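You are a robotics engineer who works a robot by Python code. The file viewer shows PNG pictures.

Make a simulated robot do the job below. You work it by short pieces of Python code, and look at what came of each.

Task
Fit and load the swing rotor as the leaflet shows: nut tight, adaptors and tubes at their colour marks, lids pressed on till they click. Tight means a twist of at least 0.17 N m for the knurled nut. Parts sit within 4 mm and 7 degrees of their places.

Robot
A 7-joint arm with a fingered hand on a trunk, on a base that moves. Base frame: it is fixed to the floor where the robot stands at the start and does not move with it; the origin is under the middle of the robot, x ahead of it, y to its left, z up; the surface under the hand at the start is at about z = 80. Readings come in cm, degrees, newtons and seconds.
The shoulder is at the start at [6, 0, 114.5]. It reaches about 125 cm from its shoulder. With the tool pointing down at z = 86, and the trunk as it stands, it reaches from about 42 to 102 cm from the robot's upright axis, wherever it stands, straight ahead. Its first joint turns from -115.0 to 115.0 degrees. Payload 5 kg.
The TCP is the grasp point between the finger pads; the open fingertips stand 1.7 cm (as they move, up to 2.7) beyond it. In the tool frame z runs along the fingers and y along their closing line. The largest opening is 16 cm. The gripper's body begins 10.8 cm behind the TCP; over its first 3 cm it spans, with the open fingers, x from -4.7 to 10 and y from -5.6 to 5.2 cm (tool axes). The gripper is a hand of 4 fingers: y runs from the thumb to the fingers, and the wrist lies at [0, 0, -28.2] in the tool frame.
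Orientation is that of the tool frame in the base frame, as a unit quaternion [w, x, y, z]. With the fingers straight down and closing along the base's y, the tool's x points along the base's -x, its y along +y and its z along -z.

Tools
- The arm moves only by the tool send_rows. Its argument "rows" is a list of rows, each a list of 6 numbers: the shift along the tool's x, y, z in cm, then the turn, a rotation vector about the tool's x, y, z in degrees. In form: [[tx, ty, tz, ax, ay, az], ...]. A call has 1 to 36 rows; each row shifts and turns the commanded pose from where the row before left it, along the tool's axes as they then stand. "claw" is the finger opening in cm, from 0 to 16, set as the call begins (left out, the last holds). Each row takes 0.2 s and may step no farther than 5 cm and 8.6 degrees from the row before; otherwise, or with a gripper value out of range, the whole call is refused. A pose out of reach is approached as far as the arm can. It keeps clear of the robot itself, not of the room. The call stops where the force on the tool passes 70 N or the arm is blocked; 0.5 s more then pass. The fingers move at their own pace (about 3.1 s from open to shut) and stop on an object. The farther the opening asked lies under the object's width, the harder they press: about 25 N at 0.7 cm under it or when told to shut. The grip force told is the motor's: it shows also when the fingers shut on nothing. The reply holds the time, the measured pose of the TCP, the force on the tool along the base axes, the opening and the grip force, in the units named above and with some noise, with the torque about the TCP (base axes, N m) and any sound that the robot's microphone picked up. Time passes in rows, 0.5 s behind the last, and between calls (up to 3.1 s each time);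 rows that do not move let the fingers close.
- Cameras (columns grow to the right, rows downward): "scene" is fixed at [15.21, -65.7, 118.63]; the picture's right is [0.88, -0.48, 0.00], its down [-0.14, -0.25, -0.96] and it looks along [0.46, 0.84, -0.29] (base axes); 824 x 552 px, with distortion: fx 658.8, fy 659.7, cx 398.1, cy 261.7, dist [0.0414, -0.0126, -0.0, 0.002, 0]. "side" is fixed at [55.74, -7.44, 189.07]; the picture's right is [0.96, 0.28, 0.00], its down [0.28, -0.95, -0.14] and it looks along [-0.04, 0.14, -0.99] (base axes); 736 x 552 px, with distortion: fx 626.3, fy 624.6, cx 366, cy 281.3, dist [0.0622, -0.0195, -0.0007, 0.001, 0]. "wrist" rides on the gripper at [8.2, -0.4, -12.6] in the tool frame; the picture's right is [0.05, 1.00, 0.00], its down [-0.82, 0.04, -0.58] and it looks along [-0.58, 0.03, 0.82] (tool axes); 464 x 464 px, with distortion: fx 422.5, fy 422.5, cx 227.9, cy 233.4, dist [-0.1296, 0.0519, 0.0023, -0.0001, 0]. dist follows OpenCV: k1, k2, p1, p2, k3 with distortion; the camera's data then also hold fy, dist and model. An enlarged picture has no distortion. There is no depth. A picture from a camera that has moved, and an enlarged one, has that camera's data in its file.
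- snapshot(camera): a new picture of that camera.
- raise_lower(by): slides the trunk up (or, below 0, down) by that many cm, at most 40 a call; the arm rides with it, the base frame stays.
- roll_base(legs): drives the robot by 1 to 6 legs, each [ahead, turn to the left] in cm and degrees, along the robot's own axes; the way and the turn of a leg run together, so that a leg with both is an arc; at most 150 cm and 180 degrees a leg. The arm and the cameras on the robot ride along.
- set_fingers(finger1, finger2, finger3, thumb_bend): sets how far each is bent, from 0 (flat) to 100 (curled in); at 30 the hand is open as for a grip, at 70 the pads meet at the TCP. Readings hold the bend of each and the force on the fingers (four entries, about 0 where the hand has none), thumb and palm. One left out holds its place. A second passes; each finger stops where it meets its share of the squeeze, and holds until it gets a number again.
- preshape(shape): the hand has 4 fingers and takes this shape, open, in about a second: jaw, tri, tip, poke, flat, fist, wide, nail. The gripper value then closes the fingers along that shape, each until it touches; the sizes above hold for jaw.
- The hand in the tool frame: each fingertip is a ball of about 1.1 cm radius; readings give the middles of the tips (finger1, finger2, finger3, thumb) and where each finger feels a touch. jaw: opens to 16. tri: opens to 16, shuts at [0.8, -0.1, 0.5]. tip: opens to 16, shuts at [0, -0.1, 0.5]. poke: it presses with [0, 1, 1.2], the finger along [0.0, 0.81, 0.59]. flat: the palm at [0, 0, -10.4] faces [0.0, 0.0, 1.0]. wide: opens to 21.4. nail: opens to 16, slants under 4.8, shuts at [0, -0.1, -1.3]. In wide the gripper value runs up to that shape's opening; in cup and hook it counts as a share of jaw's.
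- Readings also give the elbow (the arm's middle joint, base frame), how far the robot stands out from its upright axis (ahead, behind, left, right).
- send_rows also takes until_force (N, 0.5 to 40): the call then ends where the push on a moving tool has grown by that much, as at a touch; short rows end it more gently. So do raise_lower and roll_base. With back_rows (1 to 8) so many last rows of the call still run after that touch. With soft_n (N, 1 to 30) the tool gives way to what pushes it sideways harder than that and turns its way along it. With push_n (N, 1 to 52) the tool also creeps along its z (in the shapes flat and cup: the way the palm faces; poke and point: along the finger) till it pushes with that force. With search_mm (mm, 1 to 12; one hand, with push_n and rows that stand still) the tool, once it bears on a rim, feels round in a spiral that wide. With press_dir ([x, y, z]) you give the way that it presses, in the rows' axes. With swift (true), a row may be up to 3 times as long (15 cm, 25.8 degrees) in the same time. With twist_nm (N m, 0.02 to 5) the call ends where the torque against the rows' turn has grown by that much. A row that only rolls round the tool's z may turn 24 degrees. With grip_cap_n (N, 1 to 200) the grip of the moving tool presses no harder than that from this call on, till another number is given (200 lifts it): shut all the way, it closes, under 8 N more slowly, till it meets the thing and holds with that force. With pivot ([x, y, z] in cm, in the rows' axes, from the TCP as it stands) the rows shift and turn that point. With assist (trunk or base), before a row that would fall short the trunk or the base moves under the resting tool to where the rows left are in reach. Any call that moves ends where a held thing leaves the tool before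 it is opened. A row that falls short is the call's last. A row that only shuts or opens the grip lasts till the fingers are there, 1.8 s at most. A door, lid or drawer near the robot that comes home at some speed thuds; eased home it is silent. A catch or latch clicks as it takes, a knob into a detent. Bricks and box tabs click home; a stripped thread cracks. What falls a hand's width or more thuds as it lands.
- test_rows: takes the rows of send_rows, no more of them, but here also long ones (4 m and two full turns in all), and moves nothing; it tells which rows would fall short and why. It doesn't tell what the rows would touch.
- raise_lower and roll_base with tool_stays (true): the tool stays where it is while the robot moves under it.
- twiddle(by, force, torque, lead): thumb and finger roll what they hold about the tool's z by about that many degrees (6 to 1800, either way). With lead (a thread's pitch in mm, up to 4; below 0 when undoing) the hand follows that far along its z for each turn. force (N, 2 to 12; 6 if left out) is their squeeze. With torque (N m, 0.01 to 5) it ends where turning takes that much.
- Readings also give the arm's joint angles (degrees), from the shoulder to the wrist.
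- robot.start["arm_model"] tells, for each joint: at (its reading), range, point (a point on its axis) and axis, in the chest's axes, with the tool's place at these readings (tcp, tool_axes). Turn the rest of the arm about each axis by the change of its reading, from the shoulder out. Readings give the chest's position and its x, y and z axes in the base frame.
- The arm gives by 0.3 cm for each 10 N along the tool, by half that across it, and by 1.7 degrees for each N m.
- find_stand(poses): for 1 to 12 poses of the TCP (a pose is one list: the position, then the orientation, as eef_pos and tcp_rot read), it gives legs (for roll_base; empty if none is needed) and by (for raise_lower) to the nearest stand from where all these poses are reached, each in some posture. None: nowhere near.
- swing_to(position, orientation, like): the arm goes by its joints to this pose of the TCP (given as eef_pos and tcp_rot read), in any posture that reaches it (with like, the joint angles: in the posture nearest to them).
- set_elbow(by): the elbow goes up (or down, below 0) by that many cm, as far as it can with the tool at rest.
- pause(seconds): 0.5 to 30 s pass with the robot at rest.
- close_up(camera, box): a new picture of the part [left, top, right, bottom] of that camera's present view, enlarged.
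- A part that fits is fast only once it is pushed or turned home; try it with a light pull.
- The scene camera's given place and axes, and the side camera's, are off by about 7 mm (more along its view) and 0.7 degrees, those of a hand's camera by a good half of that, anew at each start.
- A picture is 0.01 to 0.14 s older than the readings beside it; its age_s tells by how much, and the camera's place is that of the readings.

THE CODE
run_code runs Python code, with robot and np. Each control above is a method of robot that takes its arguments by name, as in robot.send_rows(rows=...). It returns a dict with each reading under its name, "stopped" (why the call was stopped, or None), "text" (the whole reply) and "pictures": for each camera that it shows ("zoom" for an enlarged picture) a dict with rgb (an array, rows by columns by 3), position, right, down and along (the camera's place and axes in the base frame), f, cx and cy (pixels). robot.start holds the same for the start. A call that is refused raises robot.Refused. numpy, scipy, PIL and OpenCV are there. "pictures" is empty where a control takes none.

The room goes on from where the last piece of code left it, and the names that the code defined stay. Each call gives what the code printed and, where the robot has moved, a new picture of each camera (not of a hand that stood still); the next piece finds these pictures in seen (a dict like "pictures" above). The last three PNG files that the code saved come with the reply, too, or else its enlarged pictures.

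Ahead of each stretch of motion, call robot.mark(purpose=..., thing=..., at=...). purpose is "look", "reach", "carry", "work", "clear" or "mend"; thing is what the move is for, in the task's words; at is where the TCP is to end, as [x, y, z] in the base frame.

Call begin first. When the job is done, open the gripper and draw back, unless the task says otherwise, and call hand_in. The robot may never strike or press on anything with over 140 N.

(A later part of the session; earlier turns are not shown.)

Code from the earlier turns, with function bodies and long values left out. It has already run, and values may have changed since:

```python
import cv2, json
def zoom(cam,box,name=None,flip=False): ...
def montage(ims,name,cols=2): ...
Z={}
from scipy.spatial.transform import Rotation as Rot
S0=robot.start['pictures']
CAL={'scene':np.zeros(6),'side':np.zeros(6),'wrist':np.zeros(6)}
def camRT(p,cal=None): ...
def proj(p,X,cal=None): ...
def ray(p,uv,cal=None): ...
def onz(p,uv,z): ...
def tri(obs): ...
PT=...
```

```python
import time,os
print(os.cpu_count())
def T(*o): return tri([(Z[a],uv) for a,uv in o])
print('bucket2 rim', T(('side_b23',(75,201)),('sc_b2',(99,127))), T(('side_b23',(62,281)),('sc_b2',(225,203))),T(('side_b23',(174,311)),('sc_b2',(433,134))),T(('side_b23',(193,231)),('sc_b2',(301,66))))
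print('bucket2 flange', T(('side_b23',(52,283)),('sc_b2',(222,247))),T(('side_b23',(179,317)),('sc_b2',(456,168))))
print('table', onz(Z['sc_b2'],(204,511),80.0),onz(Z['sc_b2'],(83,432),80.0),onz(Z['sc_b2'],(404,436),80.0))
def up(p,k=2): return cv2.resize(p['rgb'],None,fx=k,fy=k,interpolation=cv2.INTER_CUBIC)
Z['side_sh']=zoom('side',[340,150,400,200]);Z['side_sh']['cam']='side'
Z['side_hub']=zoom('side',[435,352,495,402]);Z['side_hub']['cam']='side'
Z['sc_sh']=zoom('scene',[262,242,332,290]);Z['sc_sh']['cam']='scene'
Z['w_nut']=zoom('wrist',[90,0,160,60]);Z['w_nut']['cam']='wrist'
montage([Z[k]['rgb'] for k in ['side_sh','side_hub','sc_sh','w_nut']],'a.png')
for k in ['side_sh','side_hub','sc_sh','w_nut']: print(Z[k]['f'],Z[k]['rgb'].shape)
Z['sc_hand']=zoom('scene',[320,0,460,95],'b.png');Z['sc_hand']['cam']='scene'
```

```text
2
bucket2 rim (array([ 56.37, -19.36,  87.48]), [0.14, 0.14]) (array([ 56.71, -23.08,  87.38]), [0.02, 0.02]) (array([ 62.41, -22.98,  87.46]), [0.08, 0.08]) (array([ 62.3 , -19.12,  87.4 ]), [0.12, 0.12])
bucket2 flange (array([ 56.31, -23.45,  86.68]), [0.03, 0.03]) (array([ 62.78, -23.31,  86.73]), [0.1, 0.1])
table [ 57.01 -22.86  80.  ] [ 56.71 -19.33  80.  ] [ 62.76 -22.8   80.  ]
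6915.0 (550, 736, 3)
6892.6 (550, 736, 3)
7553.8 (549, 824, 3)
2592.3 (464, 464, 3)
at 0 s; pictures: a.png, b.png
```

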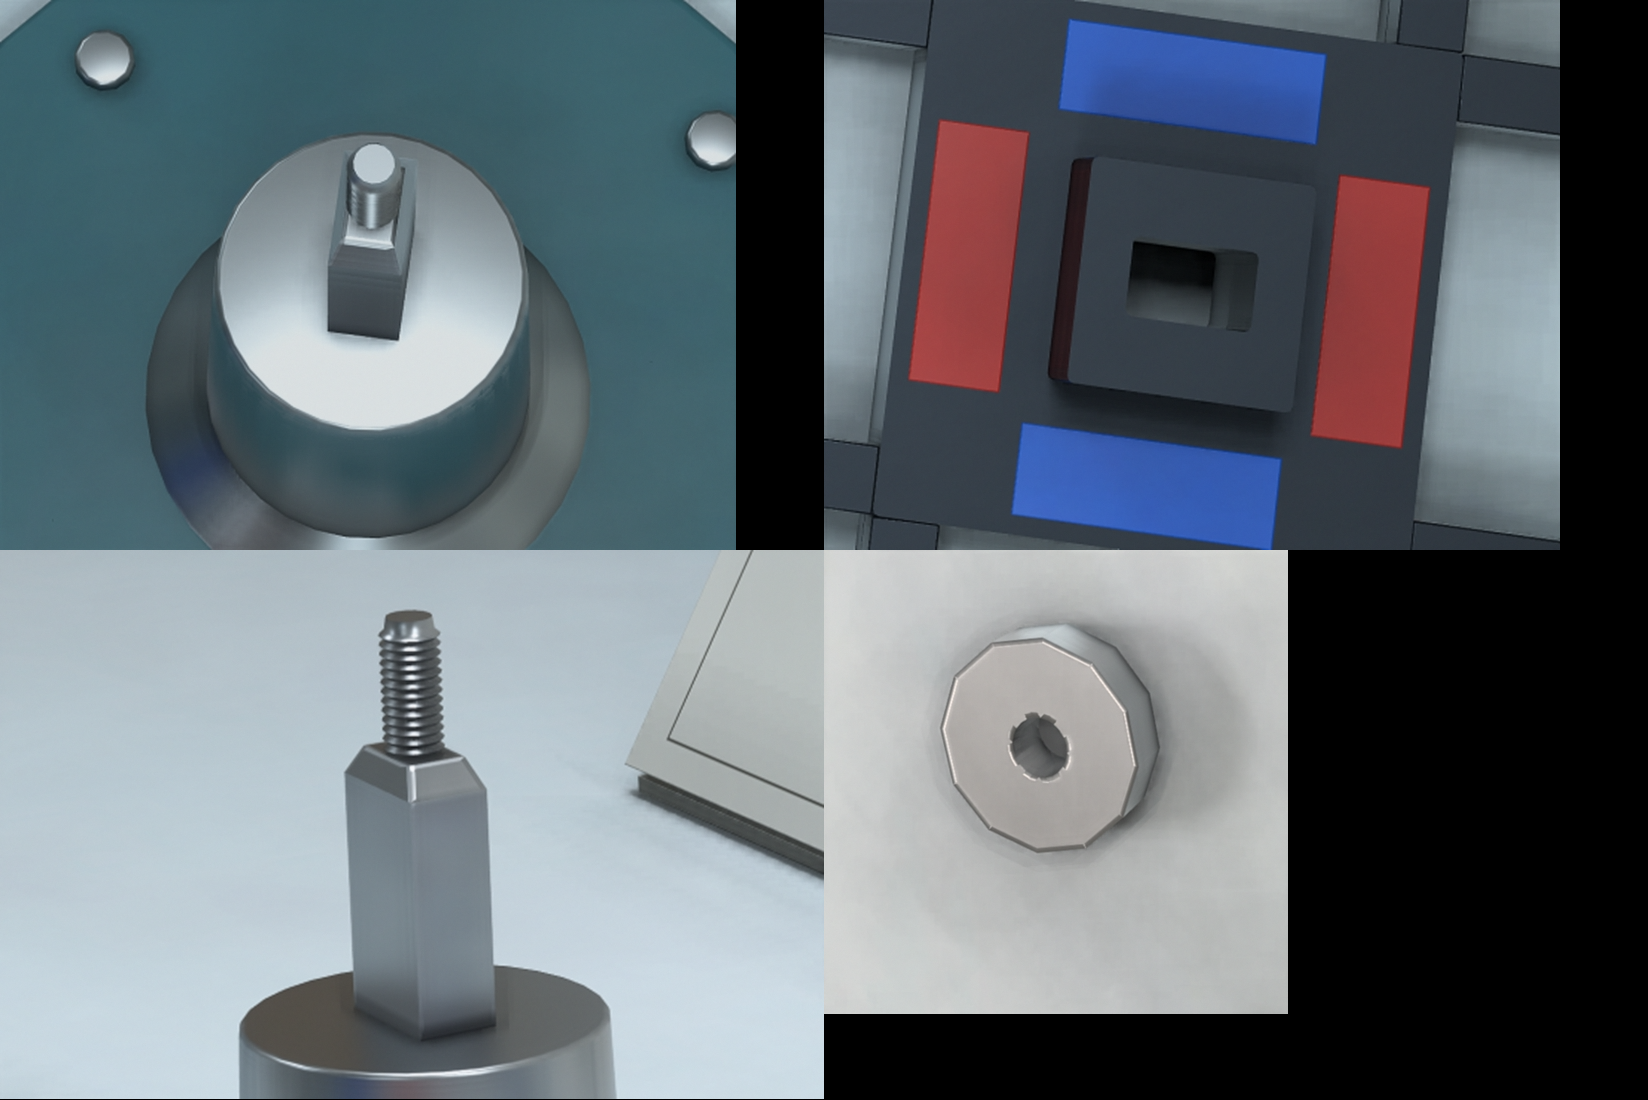

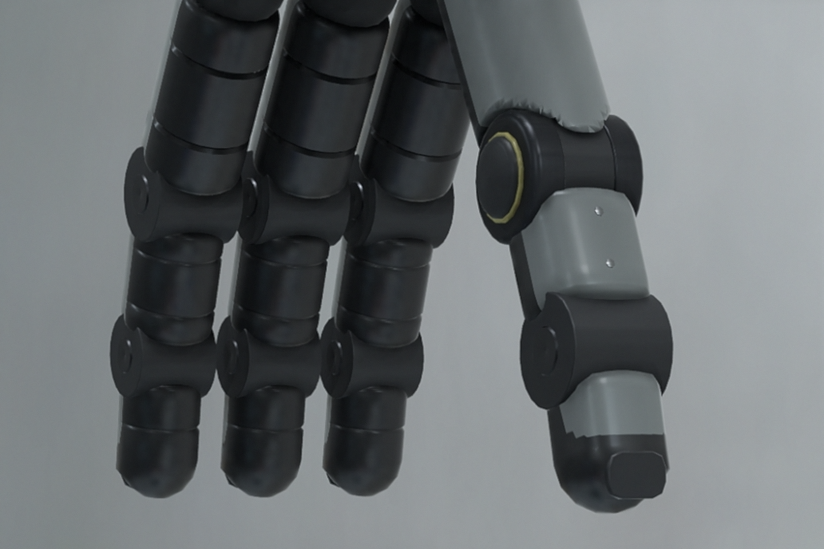

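```python
src = r'''
import numpy as np, cv2
from PIL import Image
from scipy.spatial.transform import Rotation as Rot
from scipy.ndimage import map_coordinates, gaussian_filter1d
def rv(v): return cv2.Rodrigues(np.radians(np.asarray(v,float)))[0]
def Rz(a):
    a=np.radians(a);c,s=np.cos(a),np.sin(a);return np.array([[c,-s,0],[s,c,0],[0,0,1.]])
def q2R(q): return Rot.from_quat([q[1],q[2],q[3],q[0]]).as_matrix()
def R2q(R):
    q=Rot.from_matrix(R).as_quat(); return [q[3],q[0],q[1],q[2]]
P={}   # all parameters
PRI={} # priors name->(mean,sd)
OBJ={} # name->type
def cam6(c): return np.array([P.get(c+'.c%d'%i,0.) for i in range(6)])
def camRT(p):
    if '_R' not in p:
        R=np.array([p['right'],p['down'],p['along']],float).T
        U,_,Vt=np.linalg.svd(R); p['_R']=U@Vt
    R=p['_R']; c=cam6(p['cam'])
    if p.get('shot'): c=c+cam6(p['shot'])
    return R@rv(c[3:]), np.array(p['position'],float)+R@c[:3]
def proj(p,X,RT=None):
    R,t=RT or camRT(p)
    Y=(np.atleast_2d(np.array(X,float))-t)@R
    z=np.maximum(Y[:,2],1e-3); x=Y[:,0]/z; y=Y[:,1]/z
    if p.get('dist') is not None:
        k1,k2,p1,p2,k3=p['dist']; r2=x*x+y*y; d=1+k1*r2+k2*r2*r2+k3*r2**3
        x,y=x*d+2*p1*x*y+p2*(r2+2*x*x), y*d+p1*(r2+2*y*y)+2*p2*x*y
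    return np.stack([p['f']*x+p['cx'],p.get('fy',p['f'])*y+p['cy']],1)
def ray(p,uv):
    R,t=camRT(p)
    K=np.array([[p['f'],0,p['cx']],[0,p.get('fy',p['f']),p['cy']],[0,0,1]])
    n=cv2.undistortPoints(np.array([[uv]],float),K,np.array(p['dist']) if p.get('dist') is not None else None)[0,0]
    d=R@np.array([n[0],n[1],1.]); return t,d/np.linalg.norm(d)
def onz(p,uv,z):
    t,d=ray(p,uv); return t+d*(z-t[2])/d[2]
def tri(obs):
    A=np.zeros((3,3));b=np.zeros(3);rs=[ray(p,uv) for p,uv in obs]
    for t,d in rs:
        M=np.eye(3)-np.outer(d,d);A+=M;b+=M@t
    X=np.linalg.solve(A,b)
    return X,[float(np.round(np.linalg.norm(np.cross(X-t,d)),2)) for t,d in rs]
def pose(o):
    R=rv([P.get(o+'.rx',0),P.get(o+'.ry',0),0])@Rz(P[o+'.yaw'])
    return R,np.array([P[o+'.x'],P[o+'.y'],P.get(o+'.z',0)+P['table']])
def add(o,typ,x,y,yaw,z=0.):
    OBJ[o]=typ; P[o+'.x']=float(x);P[o+'.y']=float(y);P[o+'.yaw']=float(yaw);P[o+'.z']=float(z);P[o+'.rx']=0.;P[o+'.ry']=0.
class M:
    def __init__(s,c): s.p=[];s.t=[];s.sol=[];s.c=c
    def seg(s,a,b,n=6,m=0.12):
        a=np.array(a,float);b=np.array(b,float);u=np.linspace(m,1-m,n)[:,None]
        s.p.append(a+(b-a)*u);s.t.append(np.repeat((b-a)[None],n,0))
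    def rect(s,l,w,z,cx=0,cy=0,n=6,m=0.14):
        c=[(cx+a*l/2,cy+b*w/2,z) for a,b in((1,1),(-1,1),(-1,-1),(1,-1))]
        for i in range(4): s.seg(c[i],c[(i+1)%4],n,m)
    def verts(s,l,w,z0,z1,r=0,cx=0,cy=0,n=6,sil=True):
        # only the two outline edges of an upright box with corner radius r
        c=np.array([(cx+a*(l/2-r),cy+b*(w/2-r)) for a,b in((1,1),(-1,1),(-1,-1),(1,-1))])
        v=np.array([cx,cy])-s.c[:2]; v=v/np.linalg.norm(v); nn=np.array([-v[1],v[0]])
        d=c-s.c[:2]; an=np.arctan2(d@nn,d@v)
        for i,sg in((an.argmax(),1),(an.argmin(),-1)):
            e=d[i]/np.linalg.norm(d[i]); q=c[i]+sg*r*np.array([-e[1],e[0]])
            s.seg((q[0],q[1],z0),(q[0],q[1],z1),n)
    def circ(s,r,z,cx=0,cy=0,n=20):
        a=np.arange(n)*2*np.pi/n+0.1
        s.p.append(np.stack([cx+r*np.cos(a),cy+r*np.sin(a),np.full(n,z)],1));s.t.append(np.stack([-np.sin(a),np.cos(a),0*a],1))
    def cyl(s,r,z0,z1,cx=0,cy=0,n=5):
        v=np.array([cx,cy])-s.c[:2];D=np.linalg.norm(v);v=v/D;nn=np.array([-v[1],v[0]]);k=min(r/D,0.99)
        for sg in(1,-1):
            q=np.array([cx,cy])+r*(sg*nn*np.sqrt(1-k*k)-v*k); s.seg((q[0],q[1],z0),(q[0],q[1],z1),n)
    def box(s,l,w,z0,z1,cx=0,cy=0): s.sol.append(('b',np.array([cx-l/2,cy-w/2,z0]),np.array([cx+l/2,cy+w/2,z1])))
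    def can(s,r,z0,z1,cx=0,cy=0): s.sol.append(('c',np.array([cx,cy,z0]),np.array([r,0,z1])))
MOD={}
def build(o,c):
    R,t=pose(o); m=M((c-t)@R); typ=OBJ[o]
    MOD[typ](m,lambda k:P[typ+':'+k]); return m,R,t
def points(o,c):
    m,R,t=build(o,c)
    if not m.p: return np.zeros((0,3)),np.zeros((0,3))
    return np.vstack(m.p)@R.T+t, np.vstack(m.t)@R.T
def occl(X,c,objs,own=None):
    hid=np.zeros(len(X),bool)
    for o in objs:
        m,R,t=build(o,c); A=(X-t)@R; D=m.c-A; e=0.04 if o==own else -0.08
        for k,a,b in m.sol:
            with np.errstate(all='ignore'):
                if k=='b':
                    t1=(a+e-A)/D;t2=(b-e-A)/D;lo=np.minimum(t1,t2).max(1);hi=np.maximum(t1,t2).min(1)
                else:
                    q=A[:,:2]-a[:2];aa=(D[:,:2]**2).sum(1);bb=(q*D[:,:2]).sum(1);cc=(q*q).sum(1)-(b[0]-e)**2
                    ds=bb*bb-aa*cc;sq=np.sqrt(np.maximum(ds,0))
                    t1=(a[2]+e-A[:,2])/D[:,2];t2=(b[2]-e-A[:,2])/D[:,2]
                    lo=np.maximum((-bb-sq)/aa,np.minimum(t1,t2));hi=np.where(ds>0,np.minimum((-bb+sq)/aa,np.maximum(t1,t2)),-1)
            hid|=(hi>np.maximum(lo,0))&(lo<1)
    return hid
def visible(p,o,objs):
    RT=camRT(p);X,Tn=points(o,RT[1]);uv=proj(p,X,RT);h,w=p['rgb'].shape[:2]
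    ok=(uv[:,0]>4)&(uv[:,0]<w-5)&(uv[:,1]>4)&(uv[:,1]<h-5)&(((X-RT[1])@RT[0][:,2])>0.55*np.linalg.norm(X-RT[1],axis=1))
    if ok.any():
        i=np.where(ok)[0]; ok[i]=~occl(X[i],RT[1],objs,o)
        if p.get('caps') is not None:
            for a,b,r in p['caps']:
                for u in np.linspace(0,1,max(2,int(np.linalg.norm(b-a)/0.5))):
                    s=a+(b-a)*u;D=RT[1]-X;L=np.linalg.norm(D,axis=1);D=D/L[:,None];k=np.clip(((s-X)*D).sum(1),0,L)
                    ok&=np.linalg.norm(X+D*k[:,None]-s,axis=1)>r
        for (l,tp,r,b) in p.get('mask',[]): ok&=~((uv[:,0]>l)&(uv[:,0]<r)&(uv[:,1]>tp)&(uv[:,1]<b))
    return X,Tn,uv,ok,RT
def search(p,o,objs,wcm,gmin=2.0):
    X,Tn,uv,ok,RT=visible(p,o,objs)
    i=np.where(ok)[0]
    if len(i)<3: return None
    X=X[i];Tn=Tn[i]/np.linalg.norm(Tn[i],axis=1)[:,None];uv=uv[i]
    tg=proj(p,X+0.02*Tn,RT)-uv;L=np.linalg.norm(tg,axis=1);tg/=L[:,None];n=np.stack([-tg[:,1],tg[:,0]],1)
    sc=p['f']/np.mean((X-RT[1])@RT[0][:,2]); w=max(2.5,wcm*sc)
    s=np.arange(-np.ceil(w)-3,np.ceil(w)+3.01,0.5);al=np.linspace(-1,1,5)*min(4,max(1.5,0.08*sc))
    G=uv[:,None,None]+n[:,None,None]*s[None,:,None,None]+tg[:,None,None]*al[None,None,:,None]
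    im=p['rgb']
    V=np.stack([map_coordinates(im[...,c],[G[...,1],G[...,0]],order=1,mode='nearest',output=np.float32).mean(2) for c in range(3)],-1)
    V=np.sqrt(V+10)*20
    g=np.sqrt((gaussian_filter1d(V,1.6,axis=1,order=1)**2).mean(-1))*2
    pk=np.zeros_like(g);pk[:,1:-1]=g[:,1:-1]*((g[:,1:-1]>=g[:,:-2])&(g[:,1:-1]>g[:,2:]))
    pk[pk<gmin]=0
    scr=np.sqrt(pk)*np.exp(-0.5*(s/(0.6*w))**2)*(abs(s)<=w);j=np.clip(scr.argmax(1),1,len(s)-2);r=np.arange(len(j))
    a,b,c=g[r,j-1],g[r,j],g[r,j+1];d=s[j]+0.5*np.clip(0.5*(a-c)/np.minimum(a-2*b+c,-1e-6),-1,1)
    good=(scr[r,j]>0)&(L>0.25*0.02*sc)
    if good.sum()<3: return None
    return dict(p=p,o=o,i=i[good],uv=(uv+n*d[:,None])[good],n=n[good],sc=sc,w=np.minimum(1,b[good]/8.),nv=len(i))
def resid(b):
    if 'fn' in b: return b['fn']()
    RT=camRT(b['p']);X,_=points(b['o'],RT[1]);return ((proj(b['p'],X[b['i']],RT)-b['uv'])*b['n']).sum(1)/b['sc']
def deps(b,free):
    if 'fn' in b: return [k for k in free if any(k.startswith(d) for d in b['dep'])]
    pre=(b['o']+'.',OBJ[b['o']]+':',b['p']['cam']+'.c',str(b['p'].get('shot'))+'.c','table')
    return [k for k in free if k.startswith(pre)]
def solve(B,free,sig,it=2):
    ix={k:i for i,k in enumerate(free)};N=len(free)
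    for _ in range(it):
        H=np.eye(N)*1e-2;g=np.zeros(N)
        for b in B:
            r=resid(b);ks=deps(b,free)
            if not ks: continue
            J=np.zeros((len(r),len(ks)))
            for j,k in enumerate(ks):
                v=P.get(k,0.);P[k]=v+1e-3;J[:,j]=(resid(b)-r)/1e-3;P[k]=v
            J[abs(J).max(1)>50]=0
            if 'fn' in b: W=np.ones(len(r))/b['sd']**2/(1+(r/(3*b['sd']))**2)
            else:
                s0=np.hypot(0.02,0.7/b['sc']); W=b['w']/(1+(r/max(sig,s0))**2)/(s0*2)**2*b['p'].get('wt',1)
            i=[ix[k] for k in ks];H[np.ix_(i,i)]+=J.T@(J*W[:,None]);g[i]+=J.T@(W*r)
        for k in free:
            if k in PRI: H[ix[k],ix[k]]+=1/PRI[k][1]**2;g[ix[k]]+=(P.get(k,0.)-PRI[k][0])/PRI[k][1]**2
        d=-np.linalg.solve(H,g)
        for k in free: P[k]=P.get(k,0.)+d[ix[k]]
    return dict(zip(free,np.sqrt(np.diag(np.linalg.inv(H)))))
def fit(pics,objs,free,ws=(0.3,0.15,0.08,0.05),allobj=None,extra=(),it=2):
    for w in ws:
        B=[]
        for p in pics:
            al=p.get('objs') or allobj or list(OBJ)
            for o in objs:
                if o not in al or o in p.get('skip',()): continue
                b=search(p,o,al,w)
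                if b: B.append(b)
        sd=solve(B+list(extra),free,w/3,it)
    return B,sd
def overlay(p,objs=None,k=1,al=None,col=(255,255,0)):
    im=p['rgb'].copy()
    if k!=1: im=cv2.resize(im,None,fx=k,fy=k,interpolation=cv2.INTER_CUBIC)
    al=al or p.get('objs') or list(OBJ)
    for o in (objs or al):
        X,Tn,uv,ok,RT=visible(p,o,al)
        for u in uv[ok]: cv2.circle(im,(int(((u[0]+.5)*k-.5)*16),int(((u[1]+.5)*k-.5)*16)),20,col,-1,cv2.LINE_AA,4)
    return im
def m_bucket(m,d):
    m.rect(d('rl'),d('rw'),d('h'));m.rect(d('il'),d('iw'),d('h'));m.rect(d('fl'),d('fw'),d('f1'));m.rect(d('fl'),d('fw'),d('f0'))
    m.verts(d('l'),d('w'),0.5,d('t0'),0.15);m.rect(d('l'),d('w'),d('b'))
    for s in(1,-1):
        a,b,w=s*d('l')/2,s*d('tl')/2,d('tw')/2
        for z in(d('t0'),d('t1')):
            m.seg((b,-w,z),(b,w,z),3,.25)
            for y in(w,-w): m.seg((a+(b-a)*.3,y,z),(b,y,z),3,.2)
        for y in(w,-w): m.seg((b,y,d('t0')),(b,y,d('t1')),3,.25)
    m.box(d('l'),d('w'),0,d('f0'));m.box(d('rl'),d('rw'),d('f0'),d('h'));m.box(d('fl'),d('fw'),d('f0'),d('f1'));m.box(d('tl'),d('tw'),d('t0'),d('t1'))
def m_adap(m,d):
    m.rect(d('l'),d('w'),d('h'));m.verts(d('l'),d('w'),0.8,d('h'),0.2,n=10);m.rect(d('l'),d('w'),d('b'))
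    for s in(1,-1): m.circ(d('r'),d('h'),s*d('s'),0,14)
    m.box(d('l'),d('w'),0,d('h'))
def m_lid(m,d):
    m.rect(d('l'),d('w'),d('h'),n=8);m.verts(d('l'),d('w'),0,d('h'),0.1,n=8);m.rect(d('l'),d('w'),0,n=8)
    m.box(d('l'),d('w'),0,d('h'))
def m_tube(m,d):
    m.circ(d('r')-0.03,d('h')-0.03,n=16);m.circ(d('r'),d('c0'),n=16);m.cyl(d('r'),d('c0'),d('h')-.1,n=4);m.cyl(d('rb'),d('c0')-5,d('c0'),n=6);m.can(d('r'),d('c0'),d('h'))
def m_nut(m,d):
    m.circ(d('r'),d('h'),n=24);m.circ(d('ri'),d('h'),n=10);m.circ(d('r'),0,n=24);m.can(d('r'),0,d('h'))
def m_spin(m,d):
    m.circ(d('R'),d('H'),n=48);m.circ(d('rc'),d('H'),n=24);m.circ(d('r'),d('h'),n=24);m.cyl(d('r'),2.2,d('h'),n=6)
    m.rect(d('l'),d('w'),d('h'),n=3,m=.25);m.verts(d('l'),d('w'),d('h'),d('s'),0.05,n=8);m.circ(d('rt'),d('t'),n=10);m.cyl(d('rth'),d('s')+.4,d('t')-.3,n=4)
    m.can(d('R'),0,d('H'));m.can(d('r'),0,d('h'));m.box(d('l'),d('w'),d('h'),d('s'));m.can(d('rt'),0,d('t'))
def m_rotor(m,d):
    a=d('a')/2;h=d('h');yo=d('yo');yi=d('yi');L=d('L');n0=d('n0');n1=d('n1')
    m.rect(d('hb'),d('hb'),d('H'));m.rect(d('hl'),d('hw'),d('H'),n=3,m=.25);m.verts(d('hb'),d('hb'),h,d('H'),0.15,n=4)
    m.box(d('hb'),d('hb'),h,d('H'));m.box(2*a,2*a,0,h)
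    for k in range(4):
        R=Rz(90*k);f=lambda x,y,z:R@np.array([x,y,z])
        for z in(0,h): m.seg(f(a,-yi,z),f(a,yi,z),6)
        c0,c1,cw=d('c0'),d('c1'),d('cw')/2
        m.seg(f(c0,-cw,h),f(c0,cw,h),5);m.seg(f(c1,-cw,h),f(c1,cw,h),5)
        for s in(1,-1):
            m.seg(f(c0,s*cw,h),f(c1,s*cw,h),2,.3)
            for y in(yi,yo):
                m.seg(f(a,s*y,h),f(n0-.3,s*y,h),4);m.seg(f(a,s*y,0),f(L,s*y,0),6);m.seg(f(L,s*y,0),f(L,s*y,h),3,.2);m.seg(f(n1+.3,s*y,h),f(L,s*y,h),2,.3)
            for z in(0,h): m.seg(f(L,s*yi,z),f(L,s*yo,z),2,.3)
            for x0,x1,z1 in((a,n0,h),(n1,L,h),(a,L,d('nz'))):
                u=f(x0,s*yi,0);v=f(x1,s*yo,z1);m.sol.append(('b',np.minimum(u,v),np.maximum(u,v)))
MOD.update(bucket=m_bucket,adap=m_adap,lid=m_lid,tube=m_tube,nut=m_nut,spin=m_spin,rotor=m_rotor)
'''
open('ef.py','w').write(src)
exec(src)
P['table']=80.05
def dims(t,**k):
    for a,b in k.items(): P[t+':'+a]=b
def ang(a,b): return np.degrees(np.arctan2(b[1]-a[1],b[0]-a[0]))
def rect4(p,uvs,z):
    c=np.array([onz(p,u,z) for u in uvs]); l=(c[1]-c[0]+c[2]-c[3])/2; w=(c[3]-c[0]+c[2]-c[1])/2
    return c.mean(0),np.linalg.norm(l),np.linalg.norm(w),ang([0,0],l)
print('b2 rim',rect4(Z['side_b23'],[(75,201),(193,226),(174,311),(58,283)],87.43))
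print('b2 in',rect4(Z['side_b23'],[(82,211),(186,235),(171,302),(67,277)],87.43))
print('b3 in',rect4(Z['side_b23'],[(569,296),(677,295),(679,363),(570,365)],87.43))
print('b1 in',rect4(Z['side_rack'],[(127,388),(209,462),(163,516),(80,441)],87.43))
print('b2 trun',rect4(Z['side_b23'],[(47,219),(211,263),(206,284),(43,240)],85.6))
print('rotor plate',rect4(Z['side_rotor'],[(274,164),(470,190),(448,389),(250,363)],82.1))
print('rotor arms',rect4(Z['side_rotor'],[(137,146),(606,209),(585,409),(112,344)],82.1))
for u in [(137,146),(134,171),(158,149),(166,150),(194,155),(201,156),(275,217),(308,220),(296,316)]: print(Rz(-8.7)@(onz(Z['side_rotor'],u,82.1)-np.array([71.75,-3.8,82.1])))
print('adap',rect4(Z['side_b23'],[(373,243),(344,345),(404,365),(434,262)],88.6))
print('lid mid',rect4(Z['side_spin'],[(237,405),(359,429),(343,512),(220,486)],85.3))
print('lid 2',rect4(Z['side_top'],[(194,243),(178,345),(252,356),(270,253)],85.3))
print('lid 1',rect4(Z['side_top'],[(244,32),(254,133),(327,126),(318,26)],85.3))
print('nut',T(('side_spin',(486,469)),('w_nut',(216,196))))
print('shank',T(('side_sh',(328,331)),('sc_sh',(423,490))),T(('side_sh',(399,339)),('sc_sh',(496,473))), T(('side_sh',(374,163)),('sc_sh',(408,66))))
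print('b0',T(('side_top',(457,143)),('sc_left',(477,75))),onz(Z['sc_left'],(479,38),87.43),onz(Z['sc_left'],(538,45),87.43),onz(Z['sc_left'],(412,66),87.43))
print('aR1',onz(Z['sc_left'],(532,287),88.75),onz(Z['sc_left'],(572,306),88.75))
print('lid far',[onz(Z['sc_b3'],u,85.3) for u in [(95,61),(201,39),(366,102),(260,127)]])
```

```text
b2 rim (array([ 59.33, -21.06,  87.43]), np.float64(5.847628535058817), np.float64(4.047865169865917), np.float64(3.7538082467364418))
b2 in (array([ 59.41, -21.09,  87.43]), np.float64(5.207072663042208), np.float64(3.23059927611538), np.float64(3.2710226401110742))
b3 in (array([ 83.57, -17.7 ,  87.43]), np.float64(5.271665954066986), np.float64(3.2090451986788486), np.float64(16.897320626608632))
b1 in (array([ 39.47, -20.12,  87.43]), np.float64(5.146088114744678), np.float64(3.1843984437809767), np.float64(-24.648748845122604))
b2 trun (array([ 59.42, -21.11,  85.6 ]), np.float64(8.39927594511738), np.float64(1.0366229035823769), np.float64(1.507976034994427))
rotor plate (array([71.65, -3.74, 82.1 ]), np.float64(8.196704430066784), np.float64(8.216795162826719), np.float64(8.680750092168276))
rotor arms (array([71.62, -3.77, 82.1 ]), np.float64(19.60506938990349), np.float64(8.216276415732823), np.float64(8.463940679910314))
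[-9.91  4.19  0.  ]
[-9.91  3.15  0.  ]
[-9.02  4.18  0.  ]
[-8.69  4.18  0.  ]
[-7.51  4.13  0.  ]
[-7.21  4.13  0.  ]
[-3.87  2.02  0.  ]
[-2.5   2.08  0.  ]
[-2.56 -1.9   0.  ]
adap (array([ 72.1 , -19.55,  88.6 ]), np.float64(4.995612257243416), np.float64(3.031380397305412), np.float64(-91.4089432783617))
lid mid (array([51.05,  8.64, 85.3 ]), np.float64(6.478243835546928), np.float64(4.385120770257025), np.float64(4.4589690597526275))
lid 2 (array([29.61, 26.63, 85.3 ]), np.float64(6.403385687609769), np.float64(4.5022302528066644), np.float64(-81.71987132912103))
lid 1 (array([29.09, 40.91, 85.3 ]), np.float64(6.48589547024455), np.float64(4.445796463999936), np.float64(-67.88855394264131))
nut (array([61.02, 11.64, 80.91]), [0.17, 0.17])
shank (array([46.79, 23.45, 87.06]), [0.1, 0.1]) (array([47.86, 23.63, 87.07]), [0.1, 0.1]) (array([47.19, 24.42, 92.5 ]), [0.11, 0.11])
b0 (array([40.57, 38.91, 87.27]), [0.13, 0.13]) [42.44 45.02 87.43] [44.83 42.17 87.43] [38.02 41.42 87.43]
aR1 [34.16  6.28 88.75] [34.9   3.87 88.75]
lid far [array([85.54,  1.65, 85.3 ]), array([90.  ,  1.58, 85.3 ]), array([90.03, -4.92, 85.3 ]), array([85.62, -4.9 , 85.3 ])]
at 0 s; pictures: none, as the robot has not moved
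```

```python
dims('bucket',l=5.9,w=3.9,rl=5.9,rw=3.9,il=5.2,iw=3.2,fl=6.5,fw=4.5,h=7.4,f1=6.65,f0=6.3,t0=4.6,t1=5.6,tl=8.4,tw=1.0,b=0.3)
dims('adap',l=5.0,w=3.0,h=8.65,b=0.25,r=0.85,s=1.26)
dims('lid',l=6.45,w=4.45,h=5.25)
dims('tube',r=0.87,h=10.9,c0=9.4,rb=0.75)
dims('nut',r=1.55,ri=0.42,h=1.7)
dims('spin',R=8.0,H=0.9,rc=3.4,r=2.35,h=7.0,l=1.7,w=1.1,s=10.2,t=12.45,rt=0.3,rth=0.37)
dims('rotor',a=8.2,h=2.0,yo=4.1,yi=3.1,L=9.8,n0=7.4,n1=8.6,nz=1.0,hb=3.4,H=4.0,hl=1.9,hw=1.2,c0=2.5,c1=3.85,cw=4.0)
add('spin','spin',47.15,24.4,99)
add('rotor','rotor',71.65,-3.75,8.6)
add('nut','nut',61.0,11.55,0)
add('b1','bucket',39.47,-20.12,-24.6);add('b2','bucket',59.4,-21.1,3);add('b3','bucket',83.57,-17.7,16.9);add('b0','bucket',41.4,41.9,39)
add('aR1','adap',34.53,5.07,-73);add('aR2','adap',37.27,-10.2,73.8);add('aB1','adap',32.66,16.5,24);add('aB2','adap',72.2,-19.6,88.5)
add('l0','lid',51.05,8.64,4.5);add('l1','lid',29.09,40.91,-67.9);add('l2','lid',29.61,26.63,-81.7);add('l3','lid',87.6,-1.7,90)
TUB=['tb1','tr1','tb2','tr2','tr3','tb3','tr4','tb4']
for k in TUB:
    X,_=tri([(Z[a],uv) for a,uv in PT[k]]); add(k,'tube',X[0],X[1],0)
SNAP={}
def zoom(cam,box,name=None,flip=False):
    r=robot.close_up(camera=cam,box=[int(round(b)) for b in box])
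    p=r['pictures']['zoom'];p['cam']=cam;p['st']={k:v for k,v in r.items() if k not in('pictures','text')}
    if name:
        im=p['rgb']
        if flip: im=im[::-1,::-1]
        Image.fromarray(im).save(name)
    return p
def zobj(cam,o,mg=6,ref=None,minw=0):
    p=ref or S0[cam]; RT=camRT(p)
    X=points(o,RT[1])[0] if isinstance(o,str) else np.array(o)
    uv=proj(p,X);h,w=p['rgb'].shape[:2]
    lo=uv.min(0)-mg;hi=uv.max(0)+mg;c=(lo+hi)/2;s=np.maximum(hi-lo,minw)
    lo=np.maximum(c-s/2,0);hi=np.minimum(c+s/2,[w,h])
    if (hi-lo).min()<12: return None
    return zoom(cam,[lo[0],lo[1],hi[0],hi[1]])
F0={}
for o in OBJ:
    if o in TUB: continue
    for cam in('scene','side'):
        F0[o,cam]=zobj(cam,o,minw=70)
F0['rack','scene']=zoom('scene',[335,290,460,400]);F0['rack','side']=zoom('side',[290,300,390,370])
F0['shank','scene']=Z['sc_sh'];F0['shank','side']=Z['side_sh']
for p in F0.values(): p['objs']=list(OBJ)
print(F0['b1','side']['st'].keys())
ks=list(F0)
montage([cv2.resize(overlay(F0[k]),None,fx=.6,fy=.6,interpolation=cv2.INTER_AREA) for k in ks if k[1]=='scene'],'a.png',4)
montage([cv2.resize(overlay(F0[k]),None,fx=.6,fy=.6,interpolation=cv2.INTER_AREA) for k in ks if k[1]=='side'],'b.png',4)
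```

```text
Traceback (most recent call last):
  File "code10", line 7, in <module>
    dims('spin',R=8.0,H=0.9,rc=3.4,r=2.35,h=7.0,l=1.7,w=1.1,s=10.2,t=12.45,rt=0.3,rth=0.37)
    ~~~~^^^^^^^^^^^^^^^^^^^^^^^^^^^^^^^^^^^^^^^^^^^^^^^^^^^^^^^^^^^^^^^^^^^^^^^^^^^^^^^^^^^
TypeError: dims() got multiple values for argument 't'
at 0 s; pictures: none, as the robot has not moved
```

```python
def dims(ty_,**k):
    for a,b in k.items(): P[ty_+':'+a]=b
dims('spin',R=8.0,H=0.9,rc=3.4,r=2.35,h=7.0,l=1.7,w=1.1,s=10.2,t=12.45,rt=0.3,rth=0.37)
dims('rotor',a=8.2,h=2.0,yo=4.1,yi=3.1,L=9.8,n0=7.4,n1=8.6,nz=1.0,hb=3.4,H=4.0,hl=1.9,hw=1.2,c0=2.5,c1=3.85,cw=4.0)
add('spin','spin',47.15,24.4,99)
add('rotor','rotor',71.65,-3.75,8.6)
add('nut','nut',61.0,11.55,0)
add('b1','bucket',39.47,-20.12,-24.6);add('b2','bucket',59.4,-21.1,3);add('b3','bucket',83.57,-17.7,16.9);add('b0','bucket',41.4,41.9,39)
add('aR1','adap',34.53,5.07,-73);add('aR2','adap',37.27,-10.2,73.8);add('aB1','adap',32.66,16.5,24);add('aB2','adap',72.2,-19.6,88.5)
add('l0','lid',51.05,8.64,4.5);add('l1','lid',29.09,40.91,-67.9);add('l2','lid',29.61,26.63,-81.7);add('l3','lid',87.6,-1.7,90)
TUB=['tb1','tr1','tb2','tr2','tr3','tb3','tr4','tb4']
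for k in TUB:
    X,_=tri([(Z[a],uv) for a,uv in PT[k]]); add(k,'tube',X[0],X[1],0)
def zoom(cam,box,name=None,flip=False):
    r=robot.close_up(camera=cam,box=[int(round(b)) for b in box])
    p=r['pictures']['zoom'];p['cam']=cam;p['st']={k:v for k,v in r.items() if k not in('pictures','text')}
    if name:
        im=p['rgb']
        if flip: im=im[::-1,::-1]
        Image.fromarray(im).save(name)
    return p
def zobj(cam,o,mg=6,ref=None,minw=0):
    p=ref or S0[cam]; RT=camRT(p)
    X=points(o,RT[1])[0] if isinstance(o,str) else np.array(o)
    uv=proj(p,X);h,w=p['rgb'].shape[:2]
    lo=uv.min(0)-mg;hi=uv.max(0)+mg;c=(lo+hi)/2;s=np.maximum(hi-lo,minw)
    lo=np.maximum(c-s/2,0);hi=np.minimum(c+s/2,[w,h])
    if (hi-lo).min()<12: return None
    return zoom(cam,[lo[0],lo[1],hi[0],hi[1]])
F0={}
for o in OBJ:
    if o in TUB: continue
    for cam in('scene','side'):
        F0[o,cam]=zobj(cam,o,minw=70)
F0['rack','scene']=zoom('scene',[335,290,460,400]);F0['rack','side']=zoom('side',[290,300,390,370])
F0['shank','scene']=Z['sc_sh'];F0['shank','side']=Z['side_sh']
for p in F0.values(): p['objs']=list(OBJ)
print(F0['b1','side']['st'].keys())
ks=list(F0)
montage([cv2.resize(overlay(F0[k]),None,fx=.6,fy=.6,interpolation=cv2.INTER_AREA) for k in ks if k[1]=='scene'],'a.png',4)
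montage([cv2.resize(overlay(F0[k]),None,fx=.6,fy=.6,interpolation=cv2.INTER_AREA) for k in ks if k[1]=='side'],'b.png',4)
```

```text
dict_keys(['stopped', '7.89 times; it has an f, cx and cy of its own'])
at 0 s; pictures: a.png, b.png
```

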